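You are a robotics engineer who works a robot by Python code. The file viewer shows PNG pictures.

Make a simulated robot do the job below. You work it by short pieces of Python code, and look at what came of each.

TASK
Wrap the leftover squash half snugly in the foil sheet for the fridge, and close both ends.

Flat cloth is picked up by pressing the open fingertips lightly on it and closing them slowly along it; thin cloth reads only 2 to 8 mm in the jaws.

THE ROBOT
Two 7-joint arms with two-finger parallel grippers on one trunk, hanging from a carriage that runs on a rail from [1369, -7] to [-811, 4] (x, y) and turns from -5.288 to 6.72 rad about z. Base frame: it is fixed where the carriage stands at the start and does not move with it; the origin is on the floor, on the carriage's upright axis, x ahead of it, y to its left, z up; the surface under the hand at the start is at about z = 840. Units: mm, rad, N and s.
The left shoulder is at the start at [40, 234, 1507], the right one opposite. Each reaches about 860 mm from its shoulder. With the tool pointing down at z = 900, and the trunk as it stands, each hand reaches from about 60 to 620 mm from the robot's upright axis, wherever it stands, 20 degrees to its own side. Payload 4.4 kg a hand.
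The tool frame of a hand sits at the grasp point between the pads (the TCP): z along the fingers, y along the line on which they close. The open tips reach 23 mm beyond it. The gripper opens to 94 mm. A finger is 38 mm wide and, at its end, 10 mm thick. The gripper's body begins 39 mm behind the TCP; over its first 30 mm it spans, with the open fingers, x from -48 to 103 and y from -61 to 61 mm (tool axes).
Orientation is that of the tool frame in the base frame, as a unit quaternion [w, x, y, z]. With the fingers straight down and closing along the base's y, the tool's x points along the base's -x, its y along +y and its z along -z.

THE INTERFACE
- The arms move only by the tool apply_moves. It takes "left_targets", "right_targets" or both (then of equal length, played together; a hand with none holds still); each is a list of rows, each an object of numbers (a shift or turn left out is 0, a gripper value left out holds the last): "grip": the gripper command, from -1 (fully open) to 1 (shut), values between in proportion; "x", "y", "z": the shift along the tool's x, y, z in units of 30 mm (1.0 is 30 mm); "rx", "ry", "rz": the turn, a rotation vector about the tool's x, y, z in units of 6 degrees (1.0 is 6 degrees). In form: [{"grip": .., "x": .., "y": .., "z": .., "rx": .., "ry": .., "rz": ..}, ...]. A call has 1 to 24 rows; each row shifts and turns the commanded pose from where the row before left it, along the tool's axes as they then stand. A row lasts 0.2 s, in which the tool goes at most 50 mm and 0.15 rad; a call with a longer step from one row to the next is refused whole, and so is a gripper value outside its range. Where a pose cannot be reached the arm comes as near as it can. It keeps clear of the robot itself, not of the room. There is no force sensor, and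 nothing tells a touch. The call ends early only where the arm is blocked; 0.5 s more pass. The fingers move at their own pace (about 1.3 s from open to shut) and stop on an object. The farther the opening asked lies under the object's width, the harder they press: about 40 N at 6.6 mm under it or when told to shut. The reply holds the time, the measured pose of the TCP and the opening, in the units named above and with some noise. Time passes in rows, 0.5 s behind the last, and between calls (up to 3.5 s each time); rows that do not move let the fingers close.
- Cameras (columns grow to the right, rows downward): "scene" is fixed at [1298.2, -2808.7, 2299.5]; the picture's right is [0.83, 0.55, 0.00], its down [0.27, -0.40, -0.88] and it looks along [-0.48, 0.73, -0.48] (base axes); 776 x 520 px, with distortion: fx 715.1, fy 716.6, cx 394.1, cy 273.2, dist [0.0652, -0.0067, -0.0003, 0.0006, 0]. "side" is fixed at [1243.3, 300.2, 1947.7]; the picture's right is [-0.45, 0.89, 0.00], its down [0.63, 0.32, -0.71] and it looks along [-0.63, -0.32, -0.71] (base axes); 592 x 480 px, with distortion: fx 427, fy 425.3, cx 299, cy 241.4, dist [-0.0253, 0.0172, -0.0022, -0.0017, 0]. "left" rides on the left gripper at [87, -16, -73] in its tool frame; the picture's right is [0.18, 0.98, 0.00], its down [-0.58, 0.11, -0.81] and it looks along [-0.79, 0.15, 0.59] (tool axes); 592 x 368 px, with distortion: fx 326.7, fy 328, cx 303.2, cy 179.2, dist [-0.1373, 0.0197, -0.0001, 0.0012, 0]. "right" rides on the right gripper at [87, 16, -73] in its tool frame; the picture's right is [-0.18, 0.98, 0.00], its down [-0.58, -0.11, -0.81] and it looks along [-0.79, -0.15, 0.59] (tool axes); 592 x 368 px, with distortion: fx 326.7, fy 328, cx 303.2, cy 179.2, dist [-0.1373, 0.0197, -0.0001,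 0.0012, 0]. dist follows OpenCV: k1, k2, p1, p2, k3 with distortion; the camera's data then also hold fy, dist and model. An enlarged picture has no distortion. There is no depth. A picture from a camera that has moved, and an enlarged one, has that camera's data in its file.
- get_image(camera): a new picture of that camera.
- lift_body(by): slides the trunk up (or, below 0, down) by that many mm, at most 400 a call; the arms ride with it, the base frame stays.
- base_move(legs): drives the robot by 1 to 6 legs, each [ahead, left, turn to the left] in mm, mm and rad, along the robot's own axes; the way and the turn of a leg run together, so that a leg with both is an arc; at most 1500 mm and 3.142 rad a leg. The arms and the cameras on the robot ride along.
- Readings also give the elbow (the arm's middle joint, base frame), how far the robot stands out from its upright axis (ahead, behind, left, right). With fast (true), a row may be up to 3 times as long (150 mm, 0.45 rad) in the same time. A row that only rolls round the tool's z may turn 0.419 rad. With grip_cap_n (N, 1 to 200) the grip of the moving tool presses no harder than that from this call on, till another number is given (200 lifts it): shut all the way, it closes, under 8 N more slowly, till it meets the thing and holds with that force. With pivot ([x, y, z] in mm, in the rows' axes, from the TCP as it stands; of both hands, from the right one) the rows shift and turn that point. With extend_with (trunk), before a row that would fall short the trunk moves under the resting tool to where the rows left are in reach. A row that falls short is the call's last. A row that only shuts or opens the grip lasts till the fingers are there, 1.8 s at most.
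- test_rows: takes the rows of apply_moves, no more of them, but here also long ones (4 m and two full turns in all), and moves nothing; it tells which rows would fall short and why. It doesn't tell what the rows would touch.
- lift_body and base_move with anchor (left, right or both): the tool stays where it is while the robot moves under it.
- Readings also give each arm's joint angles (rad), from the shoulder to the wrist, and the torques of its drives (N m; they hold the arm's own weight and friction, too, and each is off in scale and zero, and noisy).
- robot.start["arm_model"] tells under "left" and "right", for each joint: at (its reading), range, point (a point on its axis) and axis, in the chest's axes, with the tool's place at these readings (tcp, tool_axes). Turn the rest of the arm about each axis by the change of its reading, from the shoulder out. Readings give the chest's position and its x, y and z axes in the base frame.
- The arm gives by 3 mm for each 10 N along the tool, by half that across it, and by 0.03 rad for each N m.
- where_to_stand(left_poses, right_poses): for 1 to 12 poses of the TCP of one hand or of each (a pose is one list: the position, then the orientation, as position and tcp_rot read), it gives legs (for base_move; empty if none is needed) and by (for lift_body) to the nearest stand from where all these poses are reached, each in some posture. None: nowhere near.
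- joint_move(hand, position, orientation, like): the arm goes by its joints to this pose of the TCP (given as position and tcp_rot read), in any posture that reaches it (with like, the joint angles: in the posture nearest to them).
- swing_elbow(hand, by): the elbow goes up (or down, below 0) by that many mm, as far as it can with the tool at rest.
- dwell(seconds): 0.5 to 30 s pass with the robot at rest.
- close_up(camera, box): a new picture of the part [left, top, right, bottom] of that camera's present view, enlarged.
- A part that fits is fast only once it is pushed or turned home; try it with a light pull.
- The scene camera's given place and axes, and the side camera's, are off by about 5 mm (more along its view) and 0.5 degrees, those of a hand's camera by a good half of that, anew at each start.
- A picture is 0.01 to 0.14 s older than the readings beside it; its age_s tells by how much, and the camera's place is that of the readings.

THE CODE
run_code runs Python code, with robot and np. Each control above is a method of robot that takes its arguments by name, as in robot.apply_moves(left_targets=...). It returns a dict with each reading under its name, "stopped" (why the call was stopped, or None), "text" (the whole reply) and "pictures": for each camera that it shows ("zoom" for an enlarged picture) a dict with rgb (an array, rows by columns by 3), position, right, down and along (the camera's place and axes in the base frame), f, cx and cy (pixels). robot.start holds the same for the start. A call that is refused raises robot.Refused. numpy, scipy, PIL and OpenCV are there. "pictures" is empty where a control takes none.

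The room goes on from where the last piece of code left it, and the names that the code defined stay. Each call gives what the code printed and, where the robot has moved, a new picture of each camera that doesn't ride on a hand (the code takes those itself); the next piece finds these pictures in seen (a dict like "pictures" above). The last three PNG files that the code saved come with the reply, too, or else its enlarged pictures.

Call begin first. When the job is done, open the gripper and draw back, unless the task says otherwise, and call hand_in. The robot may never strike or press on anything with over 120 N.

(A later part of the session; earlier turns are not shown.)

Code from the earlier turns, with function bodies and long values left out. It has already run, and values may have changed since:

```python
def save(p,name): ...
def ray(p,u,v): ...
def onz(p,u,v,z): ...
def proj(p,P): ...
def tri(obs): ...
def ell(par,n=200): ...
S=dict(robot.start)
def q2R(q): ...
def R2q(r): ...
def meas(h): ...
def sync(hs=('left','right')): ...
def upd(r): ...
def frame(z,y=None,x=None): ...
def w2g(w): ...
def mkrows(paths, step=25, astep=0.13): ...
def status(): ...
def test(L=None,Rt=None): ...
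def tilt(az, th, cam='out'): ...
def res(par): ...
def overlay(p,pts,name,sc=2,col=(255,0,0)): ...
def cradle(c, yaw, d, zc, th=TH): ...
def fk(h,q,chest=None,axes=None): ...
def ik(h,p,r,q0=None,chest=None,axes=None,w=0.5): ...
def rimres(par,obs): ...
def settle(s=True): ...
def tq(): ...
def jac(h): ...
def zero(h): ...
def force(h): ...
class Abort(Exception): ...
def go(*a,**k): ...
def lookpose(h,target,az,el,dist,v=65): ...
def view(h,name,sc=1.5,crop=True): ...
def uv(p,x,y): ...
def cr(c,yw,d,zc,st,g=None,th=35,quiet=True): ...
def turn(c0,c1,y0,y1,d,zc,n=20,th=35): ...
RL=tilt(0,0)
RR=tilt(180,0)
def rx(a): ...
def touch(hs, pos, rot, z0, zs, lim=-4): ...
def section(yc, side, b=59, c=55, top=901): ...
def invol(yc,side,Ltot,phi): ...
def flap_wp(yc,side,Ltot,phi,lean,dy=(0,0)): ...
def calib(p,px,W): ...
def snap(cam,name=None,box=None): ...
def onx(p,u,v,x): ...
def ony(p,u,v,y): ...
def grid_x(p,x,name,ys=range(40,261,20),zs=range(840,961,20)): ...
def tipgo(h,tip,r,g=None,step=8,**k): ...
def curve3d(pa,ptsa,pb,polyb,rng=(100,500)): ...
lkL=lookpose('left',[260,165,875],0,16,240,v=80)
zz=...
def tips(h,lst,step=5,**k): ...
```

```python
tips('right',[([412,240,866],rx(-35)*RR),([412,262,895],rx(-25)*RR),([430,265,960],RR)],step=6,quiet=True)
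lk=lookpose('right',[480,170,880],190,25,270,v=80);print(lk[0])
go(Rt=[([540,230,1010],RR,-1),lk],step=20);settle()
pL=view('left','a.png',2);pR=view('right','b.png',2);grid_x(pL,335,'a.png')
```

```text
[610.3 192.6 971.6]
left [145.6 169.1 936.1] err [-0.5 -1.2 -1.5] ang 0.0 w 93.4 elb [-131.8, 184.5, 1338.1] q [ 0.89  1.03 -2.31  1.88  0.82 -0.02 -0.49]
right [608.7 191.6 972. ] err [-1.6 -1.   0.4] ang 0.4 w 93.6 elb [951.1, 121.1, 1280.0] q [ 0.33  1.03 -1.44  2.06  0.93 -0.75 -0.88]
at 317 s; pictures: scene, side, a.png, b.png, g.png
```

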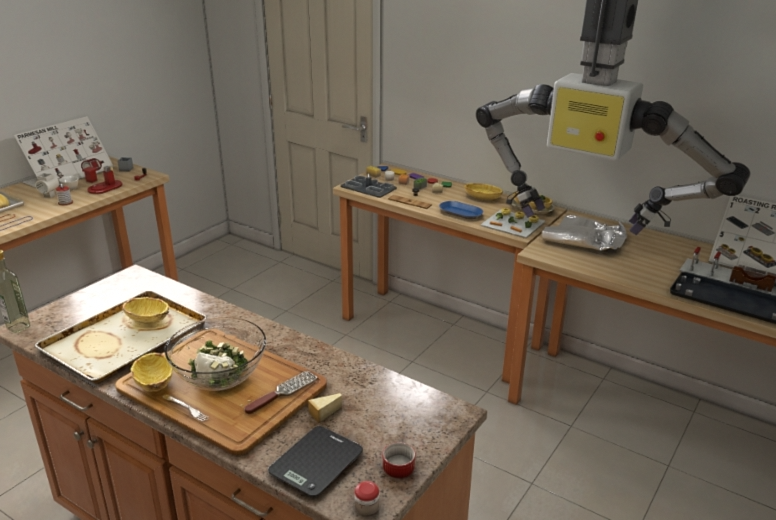

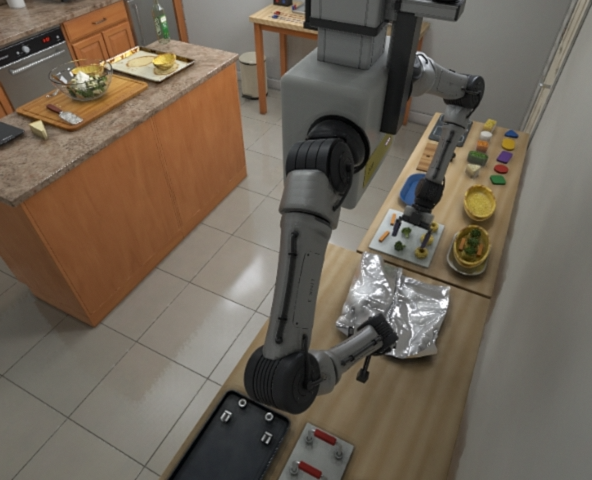

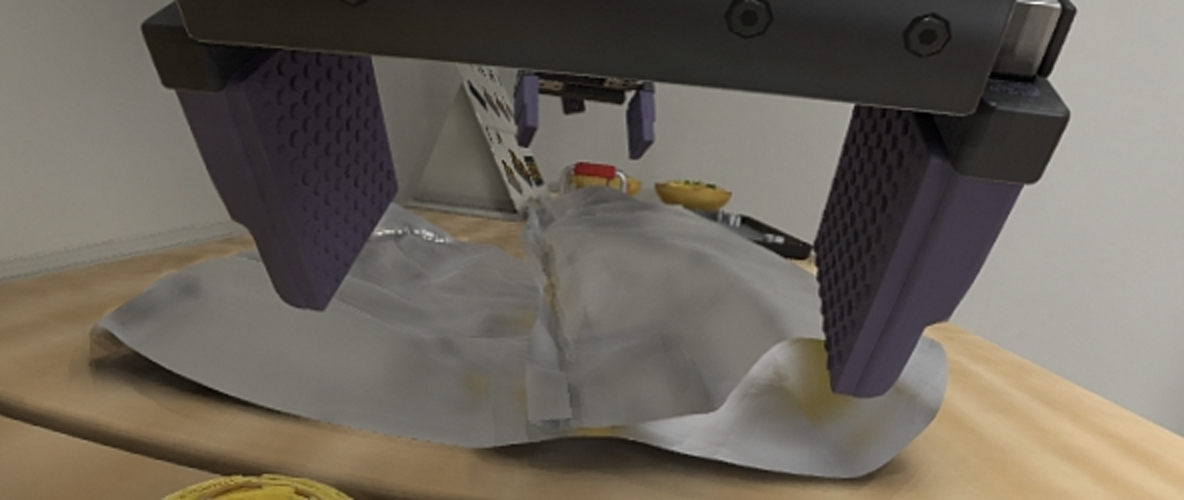

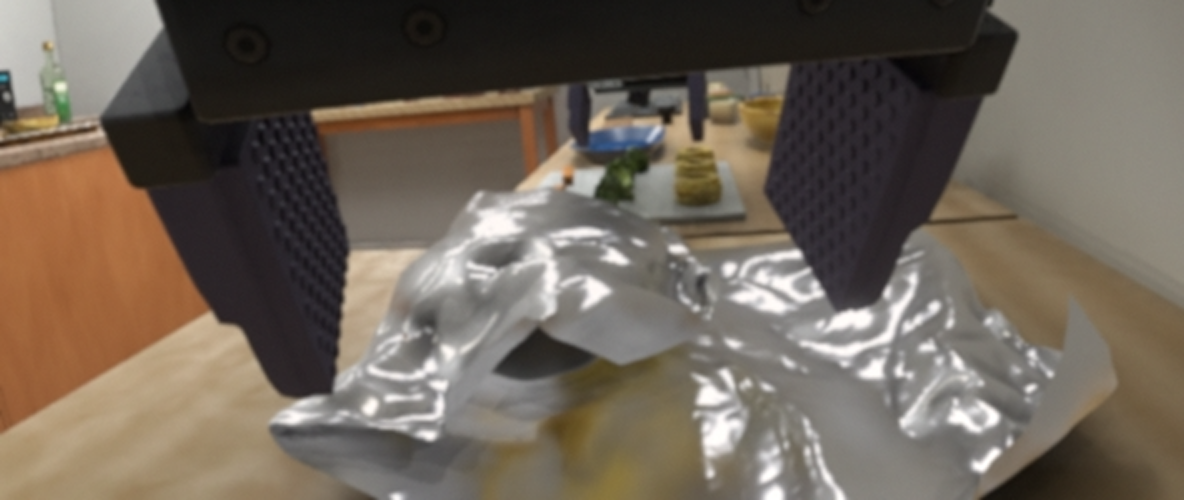

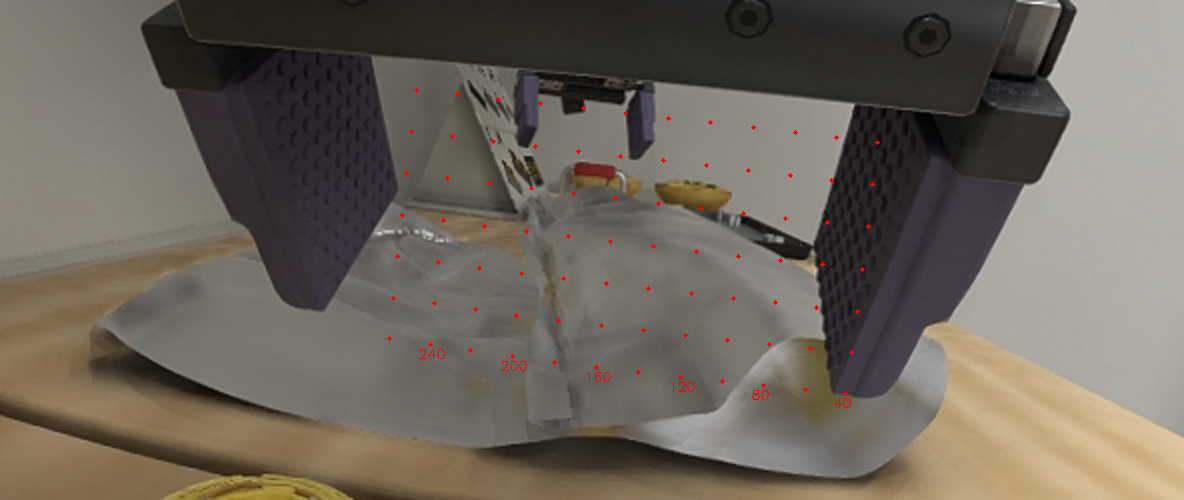

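```python
lk=lookpose('right',[490,140,872],185,9,240,v=65);print(lk[0],(lk[0]+lk[1].apply([103,0,-73])).round())
lk2=lookpose('left',[400,290,860],20,55,330,v=70);print(lk2[0])
go(L=[([220,200,1030],tilt(10,10)),lk2],Rt=[(None,),lk],step=20);settle()
pL=view('left','a.png',2);pR=view('right','b.png',2);grid_x(pR,470,'b.png')
```

```text
[612.6 152.3 923.5] [733. 179. 898.]
[ 304.   257.8 1056.9]
left [ 305.4  259.8 1057.1] err [1.4 2.  0.2] ang 0.5 w 93.4 elb [-19.2, 253.0, 1251.4] q [ 0.76  0.62 -1.66  2.21  0.71 -1.55  0.25]
right [615.4 155.4 923.6] err [2.8 3.1 0.1] ang 0.2 w 93.6 elb [947.8, 104.2, 1272.7] q [ 0.27  1.01 -1.54  1.81  1.72 -0.36 -1.66]
at 320 s; pictures: scene, side, a.png, b.png, g.png
```

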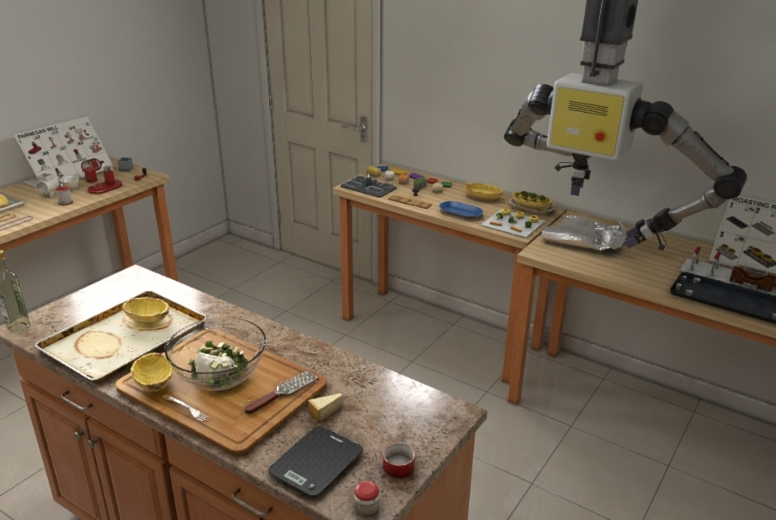

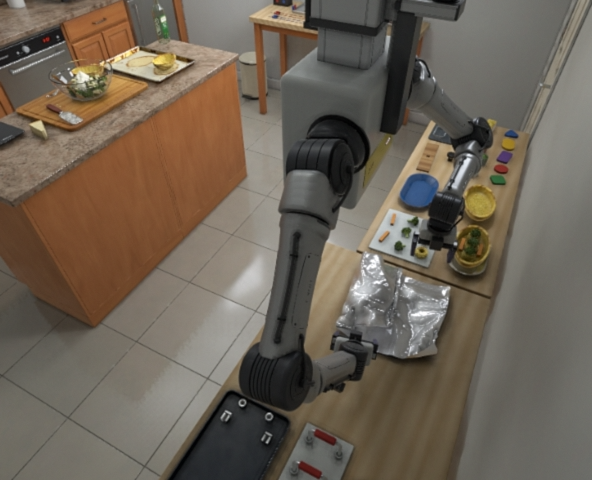

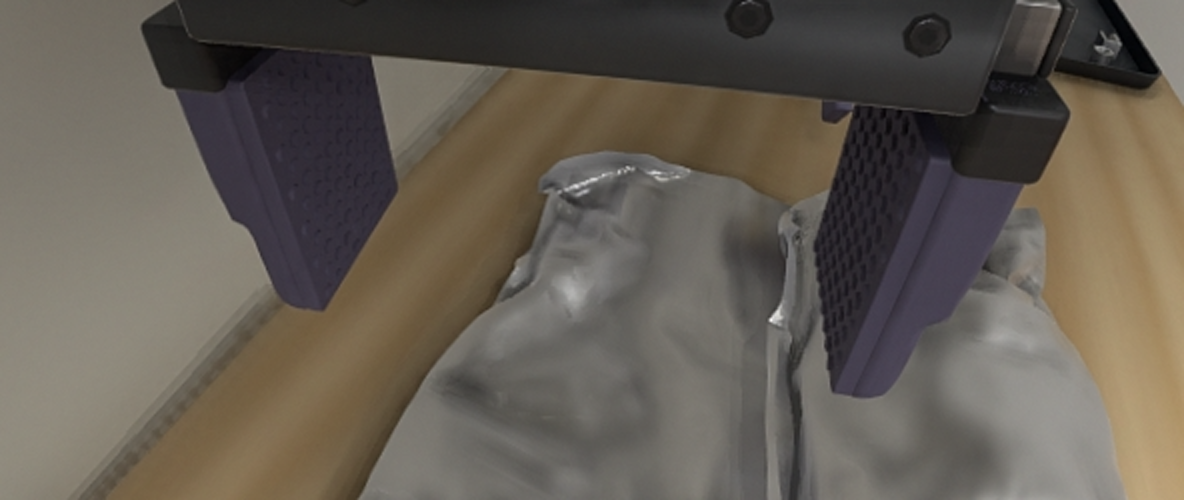

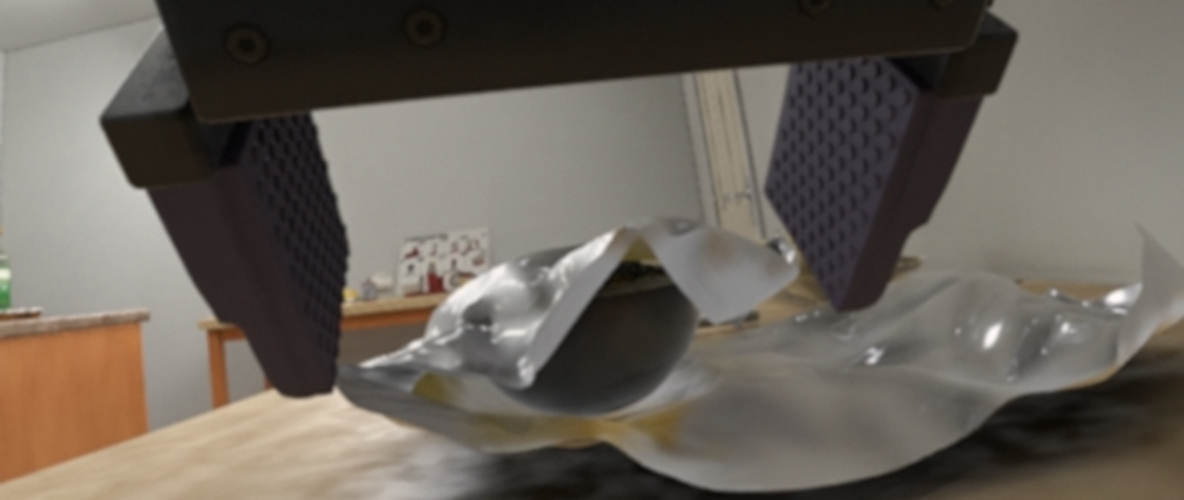

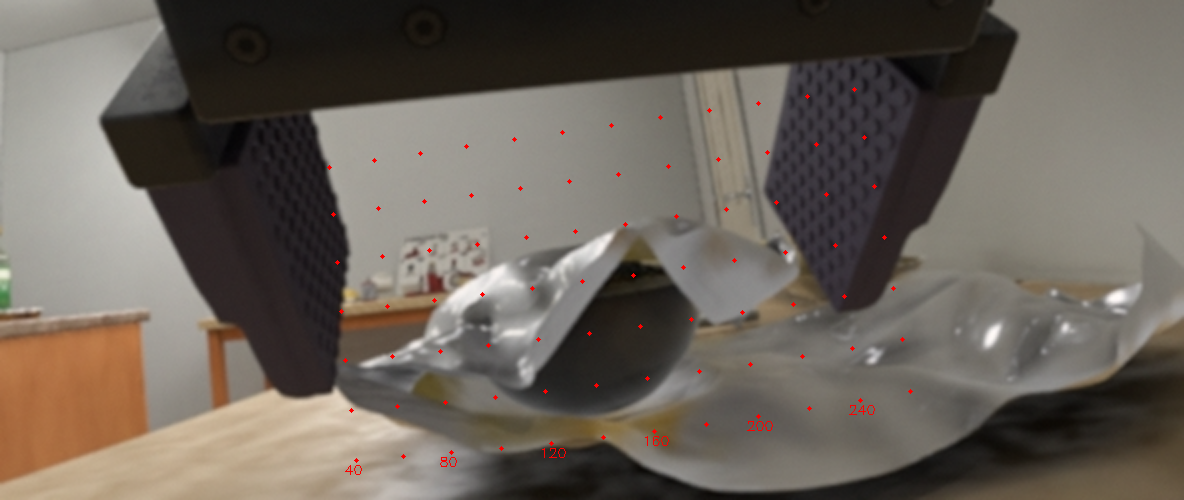

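```python
print([onx(pR,*uv(pR,x,y),412)[1:] for x,y in[(697,312),(680,365),(590,413),(510,392),(428,328),(450,295),(500,265),(570,247)]])
pd=snap('side','c.png',box=[325,235,465,375])
for zz in (850,870): print(zz,[onz(pL,*uv(pL,x,y),zz) for x,y in[(365,490),(420,385),(470,325),(500,300),(515,262),(540,215),(540,185)]])
pR1=pR;pL1=pL
lk2=lookpose('left',[400,345,855],-10,18,280,v=70);print(lk2[0])
lk=lookpose('right',[420,350,855],165,45,260,v=70);print(lk[0])
go(Rt=[([620,200,1000],None),lk],step=20);settle()
pR=view('right','b.png',2)
```

```text
[array([187.4, 876.3]), array([175.8, 853. ]), array([130.8, 836.2]), array([ 94. , 850.3]), array([ 57.2, 884.8]), array([ 70.1, 899.4]), array([ 96.5, 910.8]), array([131.6, 914.9])]
850 [array([302.7, 357.2, 850. ]), array([357.7, 363. , 850. ]), array([398.9, 357.9, 850. ]), array([419.9, 350.9, 850. ]), array([448. , 355.5, 850. ]), array([489.1, 358.4, 850. ]), array([515. , 370.1, 850. ])]
870 [array([297. , 347.8, 870. ]), array([348. , 353.1, 870. ]), array([386.3, 348.4, 870. ]), array([405.8, 341.9, 870. ]), array([431.9, 346.2, 870. ]), array([470. , 348.8, 870. ]), array([494.1, 359.8, 870. ])]
[251.4 376.8 935.5]
[500.9 326.2 981.9]
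left [ 305.4  259.3 1056.9] err [ 0.  -0.1  0. ] ang 0.0 w 93.4 elb [-19.2, 253.0, 1251.4] q [ 0.76  0.62 -1.66  2.21  0.71 -1.55  0.25]
right [500.3 324.6 982. ] err [-0.6 -1.6  0.1] ang 0.4 w 93.6 elb [829.7, 222.8, 1216.1] q [ 0.57  0.6  -1.42  1.89  0.69 -1.25 -0.19]
at 324 s; pictures: scene, side, c.png, b.png
```

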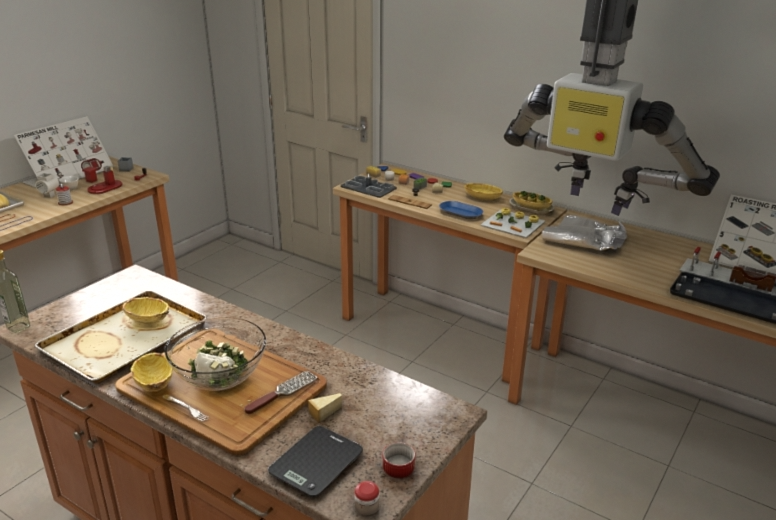

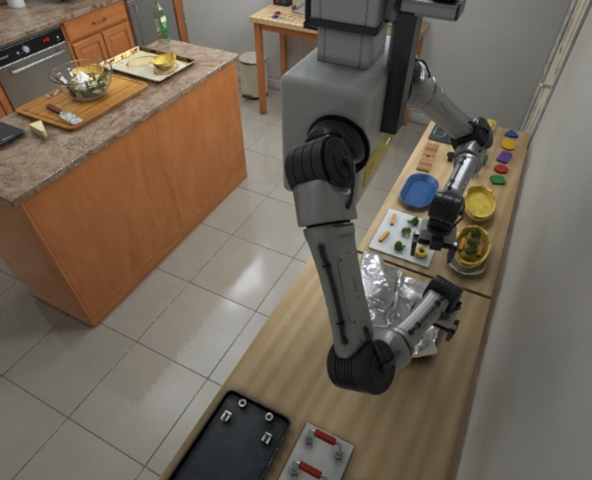

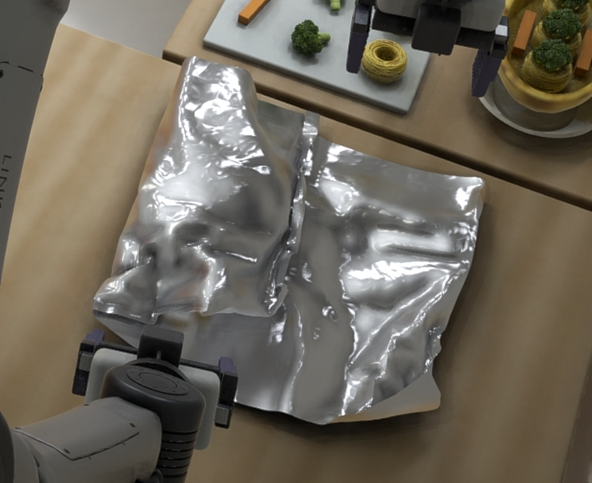

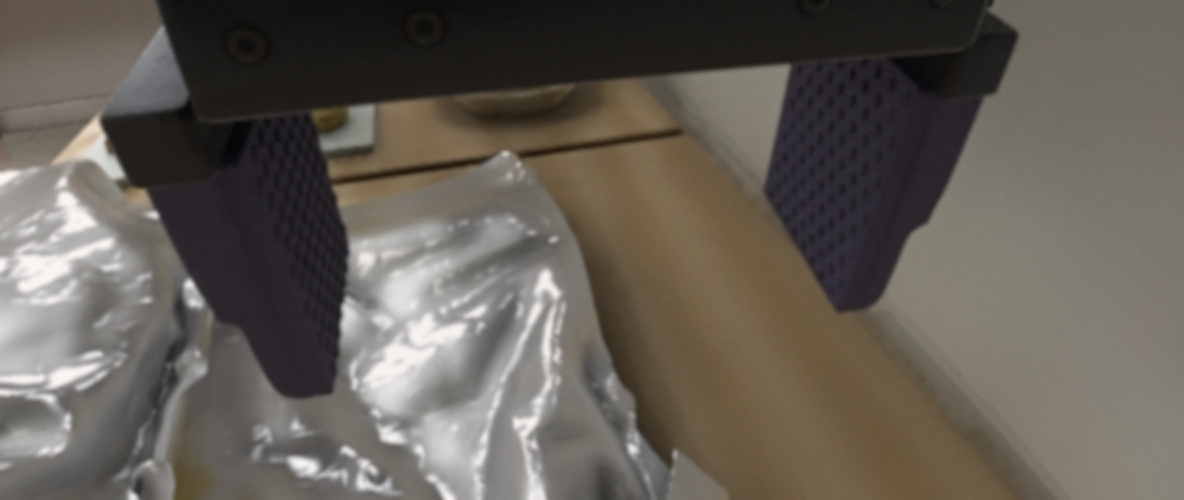

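```python
lk2=lookpose('left',[400,345,855],-12,22,290,v=70);print(lk2[0],(lk2[0]+lk2[1].apply([103,0,-73])).round())
go(L=[([280,350,1000],tilt(-15,15)),lk2],Rt=[([520,300,1020],RR),(None,)],step=20);settle();print(S['stands out'])
pL=view('left','a.png',2)
print(curve3d(pR,[(510,152),(550,195),(580,255),(605,340),(635,400),(665,470)],pL1,[(365,490),(420,385),(470,325),(500,300),(515,262),(540,215)]))
```

```text
[249.3 382.4 949.7] [129. 420. 955.]
left [248.9 381.8 951. ] err [-0.4 -0.6  1.3] ang 0.2 w 93.4 elb [-47.6, 245.0, 1271.7] q [ 0.78  0.72 -1.61  1.53  1.58 -0.74 -1.31]
right [ 518.   299.3 1020.9] err [-2.  -0.7  0.9] ang 0.2 w 93.6 elb [835.9, 233.3, 1229.2] q [ 0.62  0.62 -1.47  2.04  0.68 -1.51 -0.14]
[473.0, 94.0, 530.0, 493.0]
(510, 152) [338. 334. 907.] 0.2
(550, 195) [342. 351. 884.] 4.4
(580, 255) [355. 361. 856.] 0.9
(605, 340) [403. 359. 847.] 0.2
(635, 400) [421. 366. 828.] 0.2
(665, 470) [443. 371. 809.] 0.2
[array([338., 334., 907.]), array([342., 351., 884.]), array([355., 361., 856.]), array([403., 359., 847.]), array([421., 366., 828.]), array([443., 371., 809.])]
at 327 s; pictures: scene, side, a.png
```

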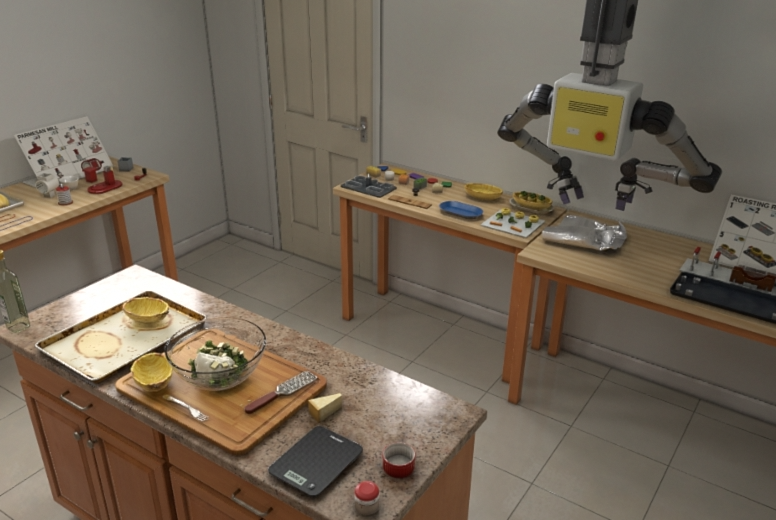

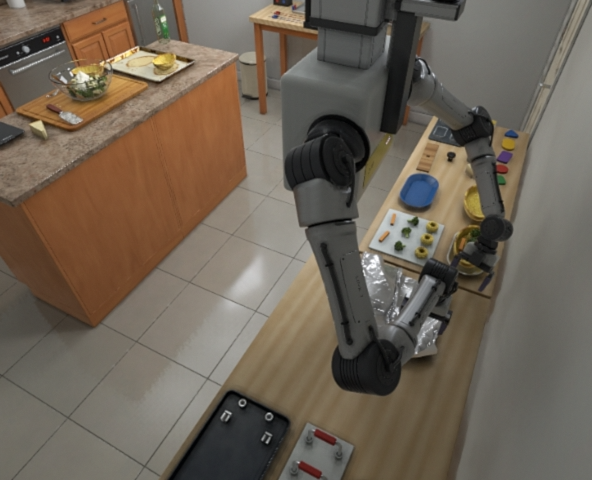

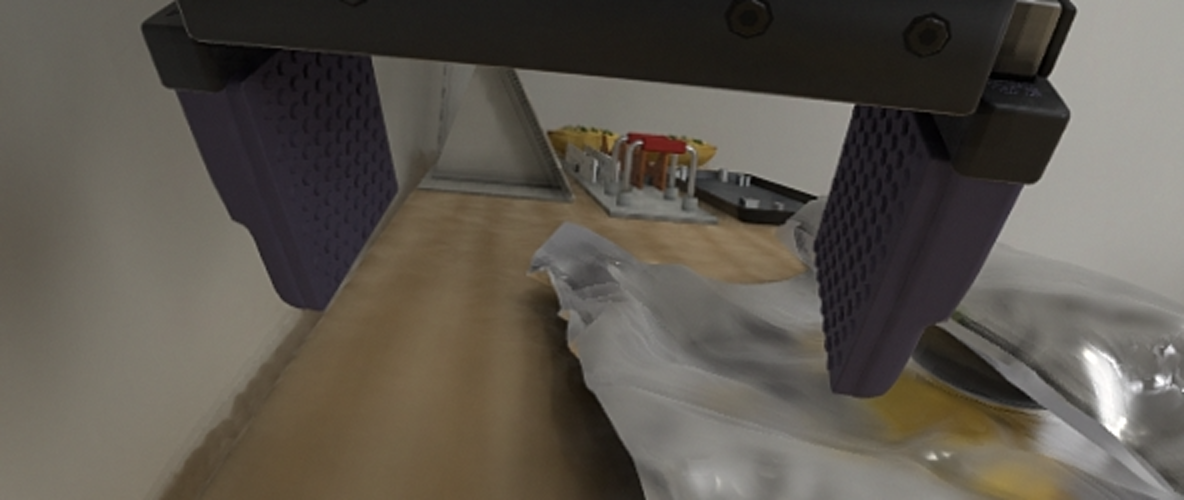

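```python
go(Rt=[([430,350,950],RR,w2g(36)),([412,352,880],RR)],step=15,quiet=True);settle()
pL=view('left','b.png',2)
go(Rt=[([412,352,869],RR)],step=4,quiet=True)
pL=view('left','a.png',2);pR=snap('right','c.png')
```

```text
at 333 s; pictures: scene, side, b.png, a.png, c.png
```

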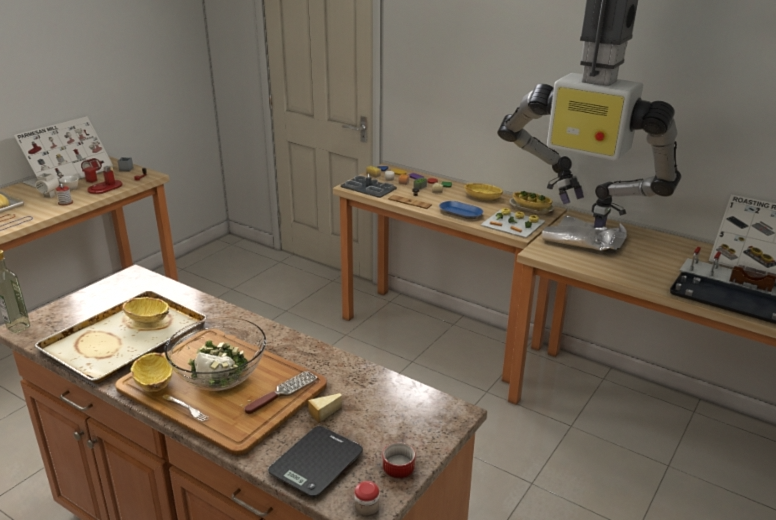

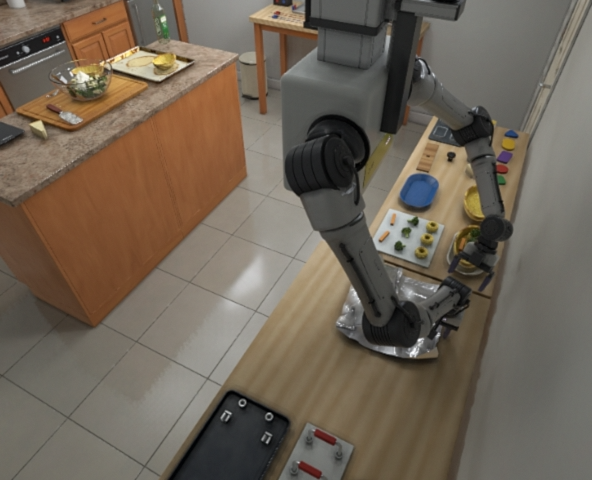

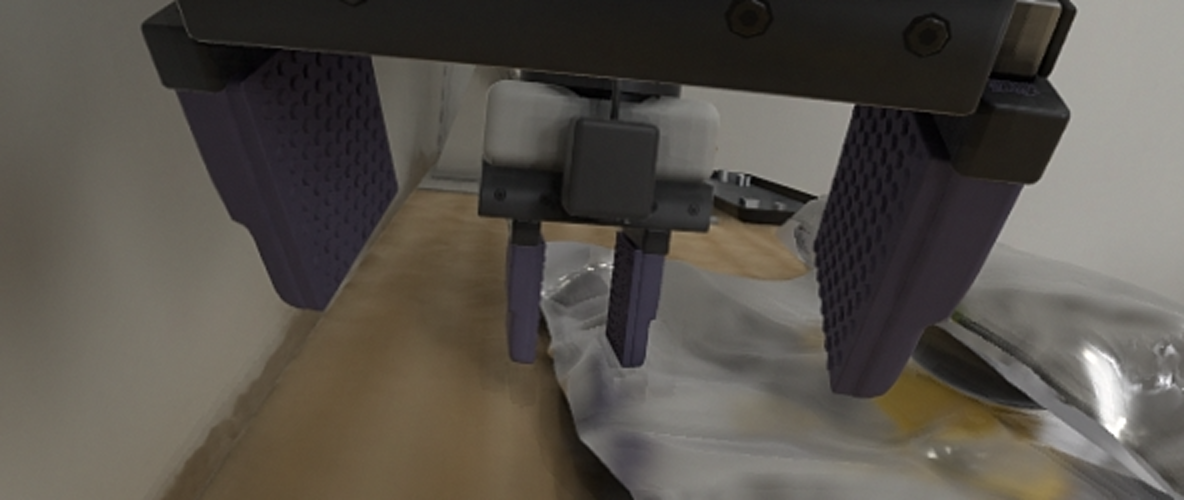

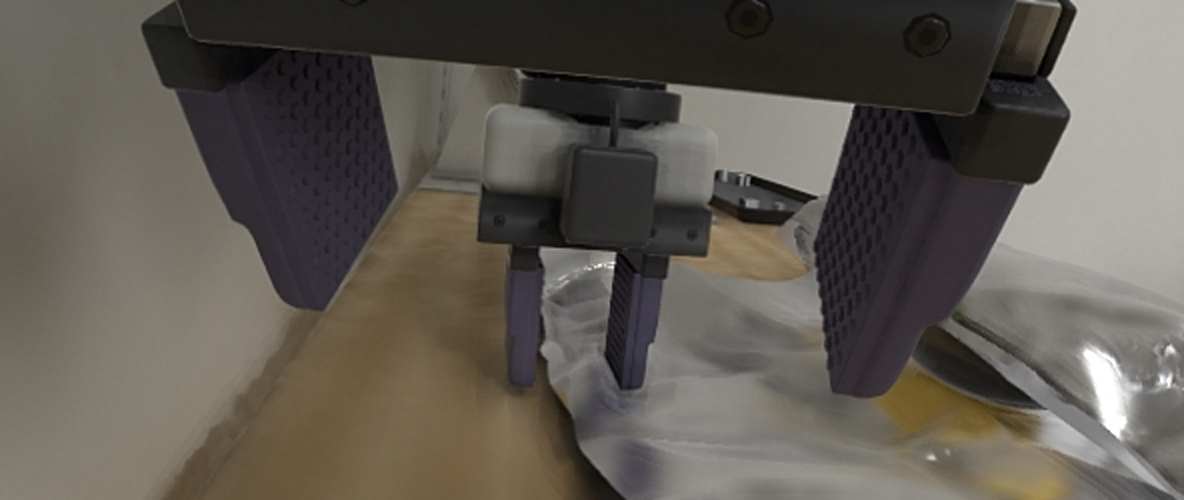

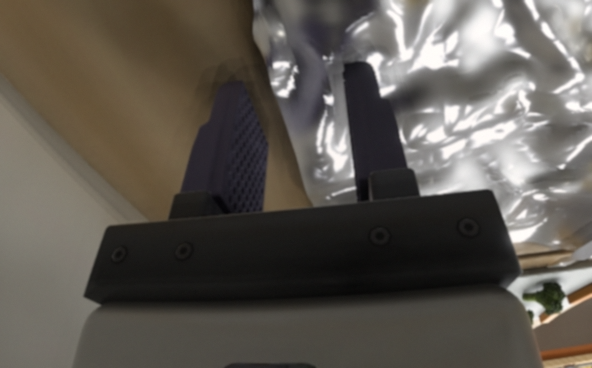

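```python
zc=touch(['right'],{'right':(412,353)},{'right':RR},868,(866,865,864,863,862),lim=-2.5)
zr=zc['right']+0.5
go(Rt=[([412,353-17,zr],RR,w2g(2),13),(None,None,None,1)],grip_cap_n=25,quiet=True)
go(Rt=[(None,None,1)],quiet=True);print(S['right_grip_width'])
tips('right',[([412,333,860],RR),([412,325,885],RR)],step=6,quiet=True)
pL=view('left','a.png',2);pR=snap('right','c.png')
```

```text
right 866 [411.1, 352.7, 864.6] [ 0.9 -0.7  0. ]
right 865 [411.9, 353.3, 863.9] [ 0.3  0.3 -1.9]
right 864 [411.8, 353.4, 863.5] [-0.6  0.9 -4.5]
1.7
at 341 s; pictures: scene, side, a.png, c.png
```

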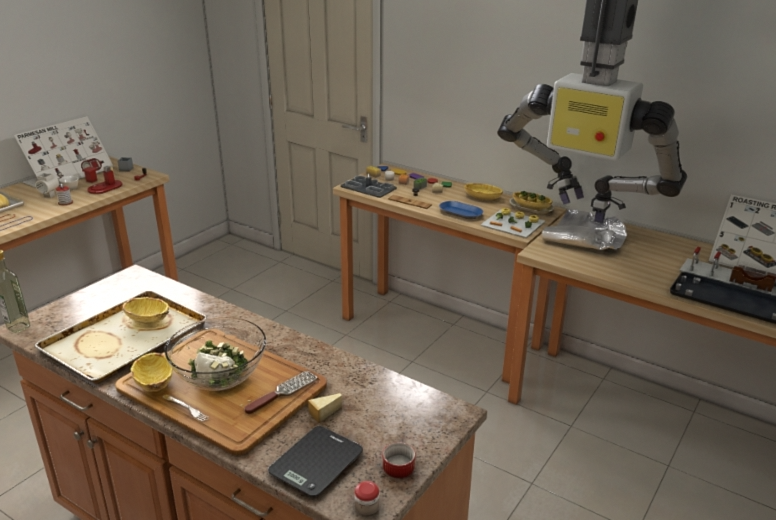

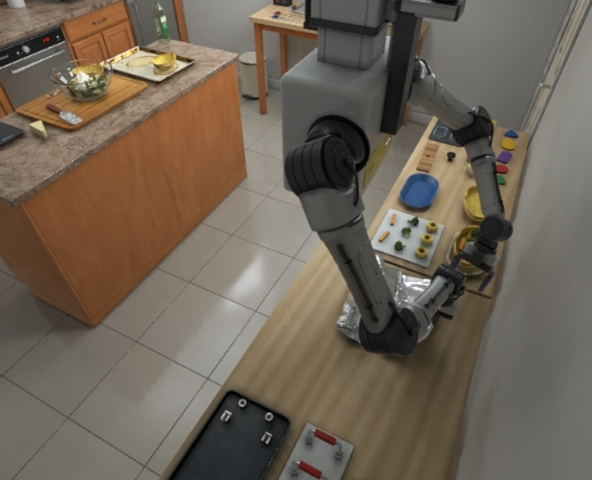

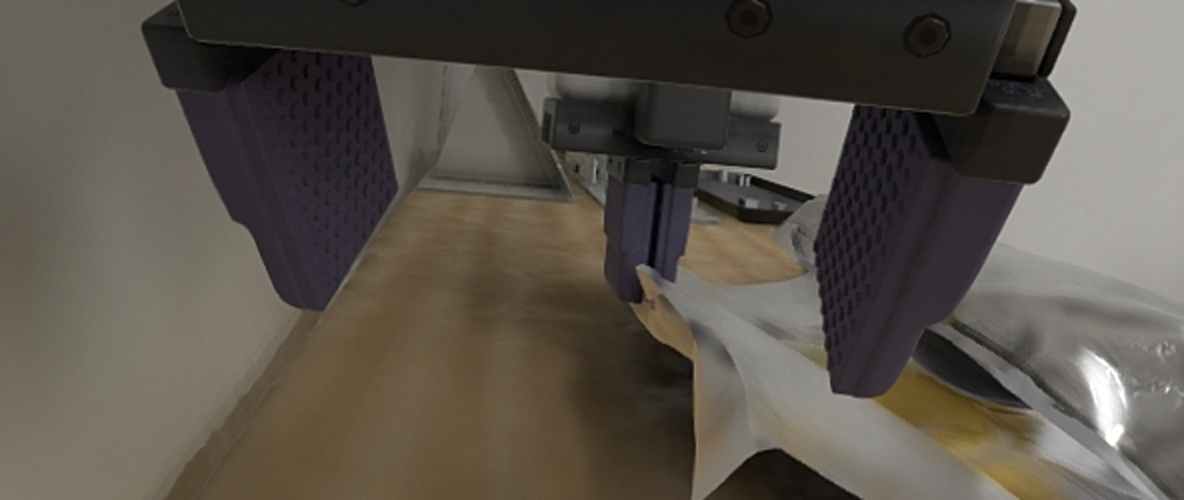

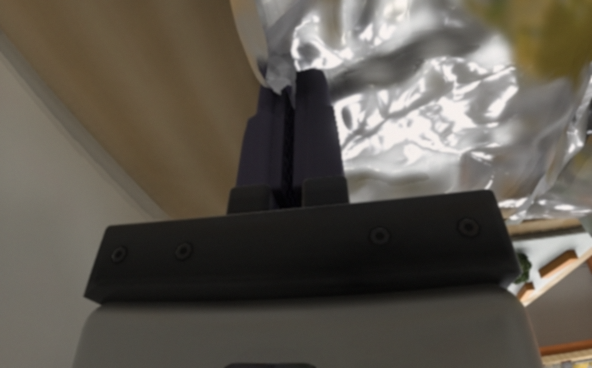

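```python
RN=rx(58)*RL
def tp(tip,r): return np.array(tip,float)-r.apply([0,0,23])
path=[([290,330,1020],RL,0),([330,120,1020],RL,1),(tp([400,10,950],rx(35)*RL),rx(35)*RL),(tp([408,25,884],RN),RN)]
test(L=path);print(ik('left',*path[-1][:2],q0=[.1,.4,-2,1.8,-.9,-1.8,.4]))
go(L=path,step=20);settle(False)
ps=snap('scene','b.png',box=[520,190,650,277])
```

```text
every row is in reach
(array([-0.03,  0.16, -2.04,  1.38, -0.98, -1.78,  0.54]), 0.0, array([ 144.,   10., 1114.]))
left [409.    3.4 897.8] err [ 1.  -2.1  1.6] ang 0.2 w 0.1 elb [146.3, 1.9, 1114.4] q [-0.05  0.17 -2.01  1.38 -1.   -1.77  0.53]
right [412.4 327.  906.4] err [ 0.4  2.  -1.6] ang 0.4 w 1.7 elb [710.3, 243.6, 1179.1] q [ 0.57  0.26 -1.52  1.48  0.6  -1.32 -0.22]
at 349 s; pictures: scene, side, b.png
```

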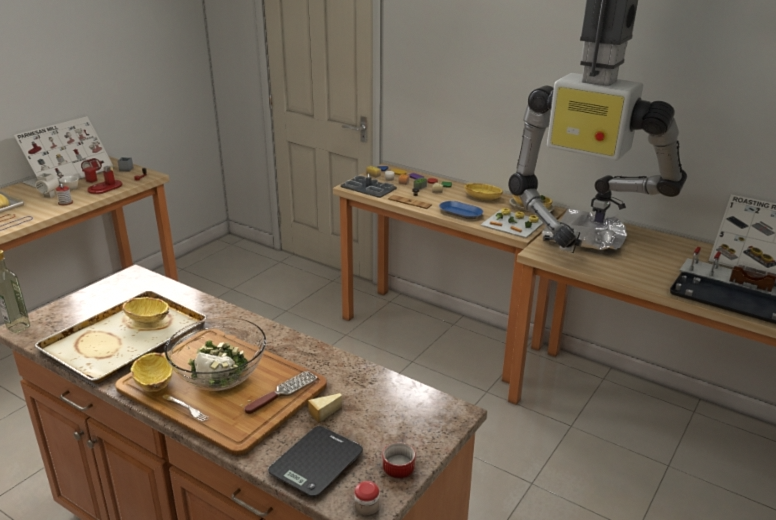

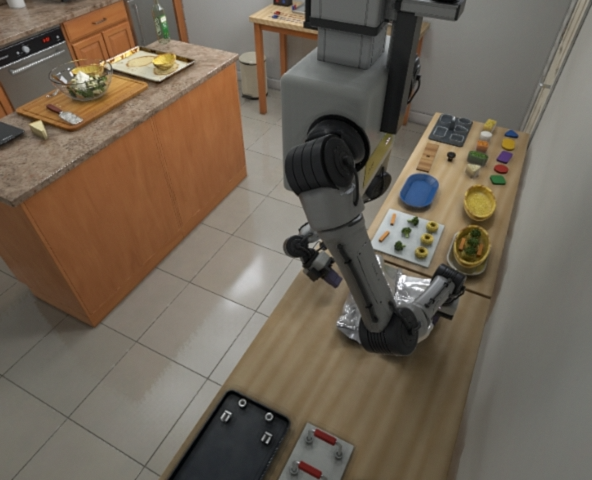

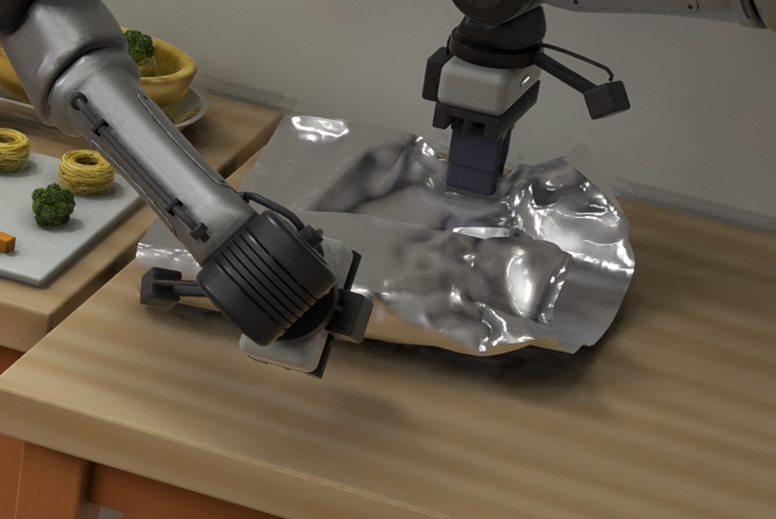

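```python
pR=snap('right','a.png');zero('left')
for y in (45,58,67):
    tipgo('left',[409,y,880],RN,step=4,quiet=True);print(y,S['left_position'],force('left'))
pR=snap('right','b.png');pL=snap('left','c.png')
```

```text
45 [409.5, 22.7, 892.2] [-0.5  0.3  0.4]
58 [408.8, 39.7, 891.5] [-0.5  0.7  0. ]
67 [409.4, 46.0, 891.8] [ 1.2  1.9 -1.2]
at 353 s; pictures: scene, side, a.png, b.png, c.png
```

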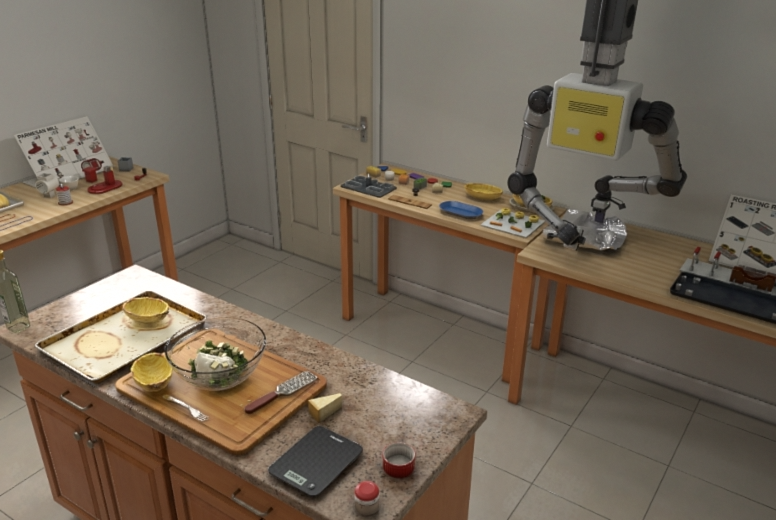

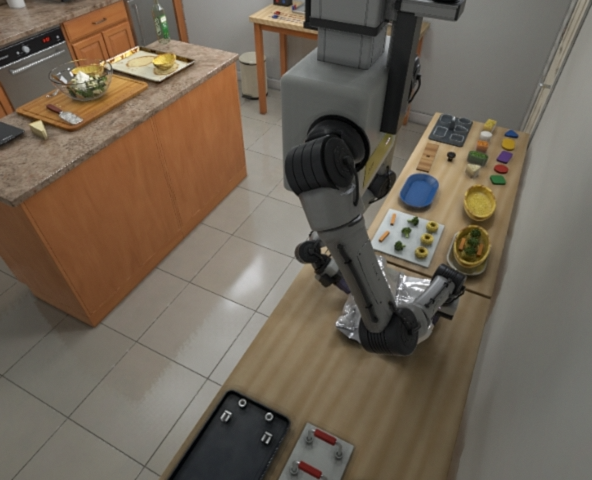

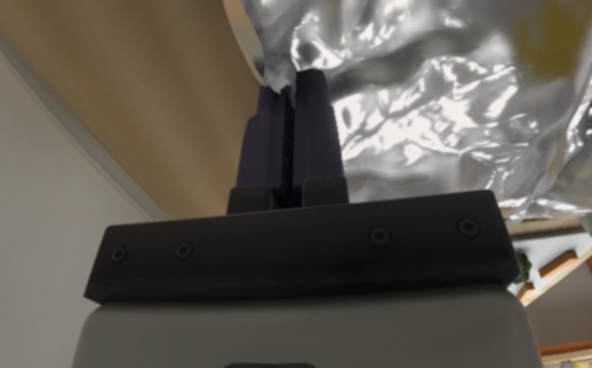

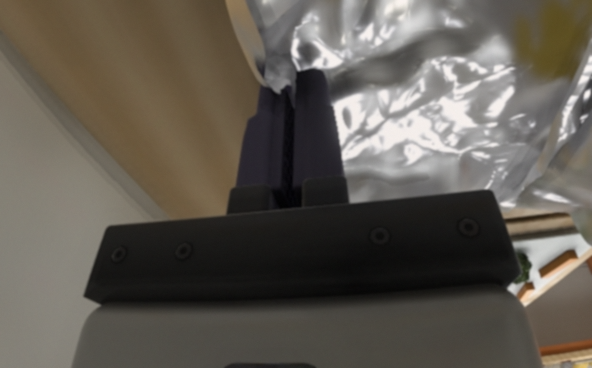

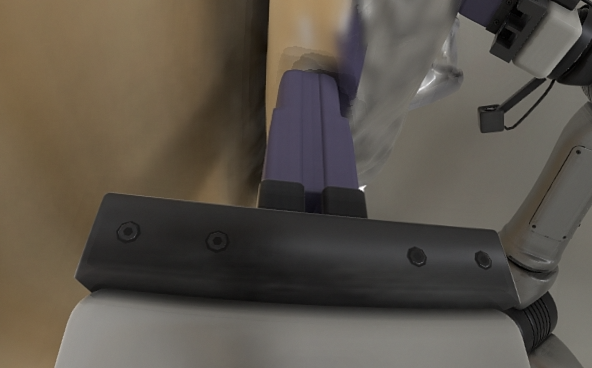

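```python
tipgo('left',[409,70,880],RN,step=2,quiet=True);print(force('left'))
tips('right',[([412,312,915],RR),([412,290,945],RR),([412,250,972],RR),([412,200,978],rx(10)*RR),([412,160,962],rx(15)*RR),([412,135,940],rx(15)*RR)],step=8)
zero('right');print(force('left'))
ps=snap('scene','b.png',box=[520,180,660,277]);pL=snap('left','c.png');pR=snap('right','a.png')
```

```text
[-0.6  2.7  0.1]
left [409.9  49.5 891.8] err [ 0.9 -1.  -0.4] ang 0.3 w 0.1 elb [132.9, 19.3, 1115.8] q [-0.01  0.2  -1.92  1.42 -1.   -1.68  0.47]
right [411.5 129.6 960.8] err [-0.5  0.6 -1.4] ang 0.4 w 1.7 elb [727.2, 162.4, 1139.9] q [ 0.35  0.31 -1.81  1.97  0.02 -1.66  0.25]
[ 0.4  2.2 -0.6]
at 364 s; pictures: scene, side, b.png, c.png, a.png
```

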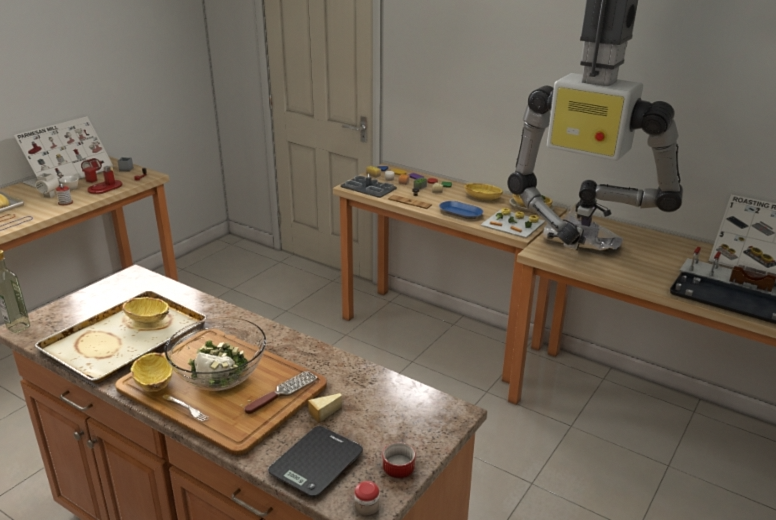

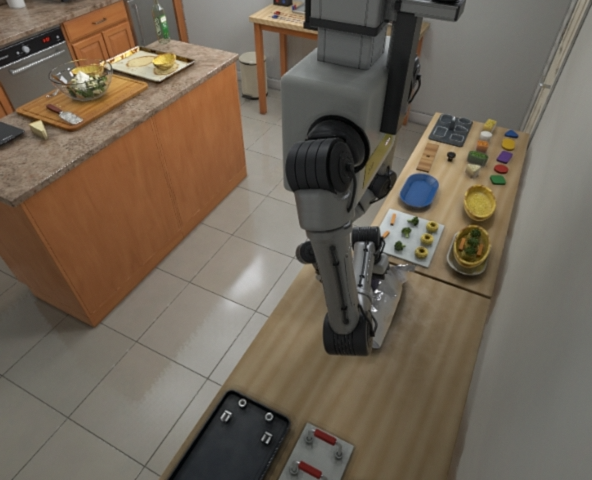

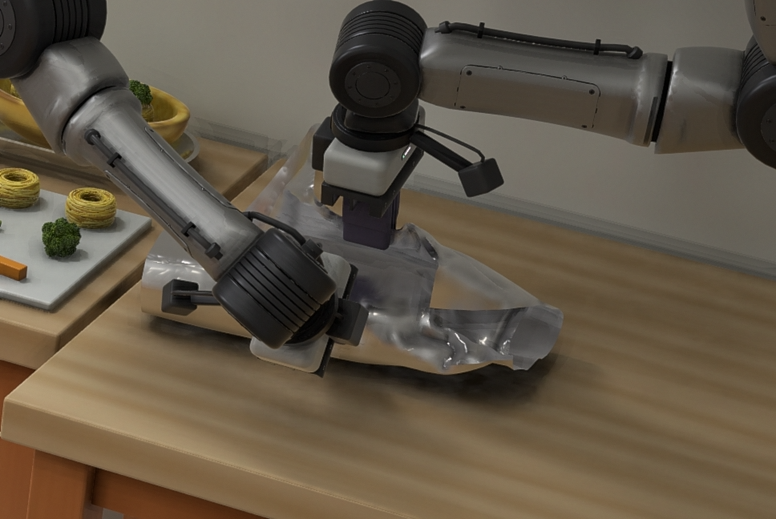

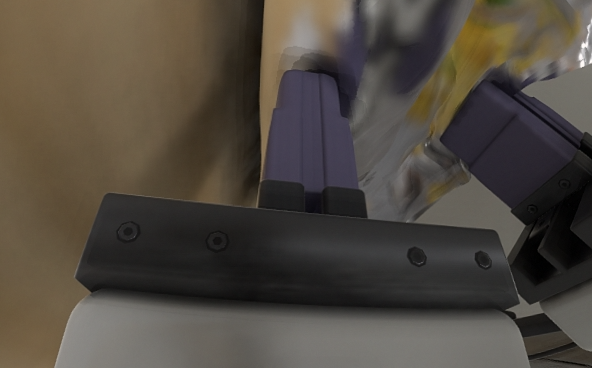

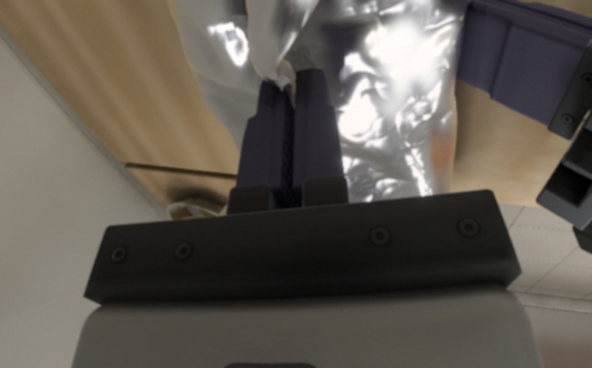

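```python
for y,zz,ln in ((120,932,12),(108,927,8),(98,923,4),(89,919,0),(81,915,-3),(74,911,-5)):
    tipgo('right',[412,y,zz],rx(ln)*RR,step=3,quiet=True);fr,fl=force('right'),force('left');print(y,S['right_position'],fr,fl)
    if fr[1]<-4.5 or fl[1]>6: break
ps=snap('scene','b.png',box=[520,180,660,277]);pL=snap('left','c.png');pR=snap('right','a.png')
```

```text
120 [410.1, 115.3, 953.2] [-2.7 -0.2 -3.2] [ 0.2  1.9 -0.5]
108 [411.5, 105.1, 947.2] [-3.1 -0.4 -4. ] [ 0.3  2.1 -0.4]
98 [412.1, 96.1, 944.6] [-2.8 -1.5 -3. ] [ 0.1  2.2 -0.2]
89 [411.9, 89.3, 940.4] [-0.9 -2.6 -2.3] [0.2 3.2 0.3]
81 [410.8, 82.5, 937.1] [-2.3 -4.8 -3. ] [0.  5.8 1.2]
at 370 s; pictures: scene, side, b.png, c.png, a.png
```

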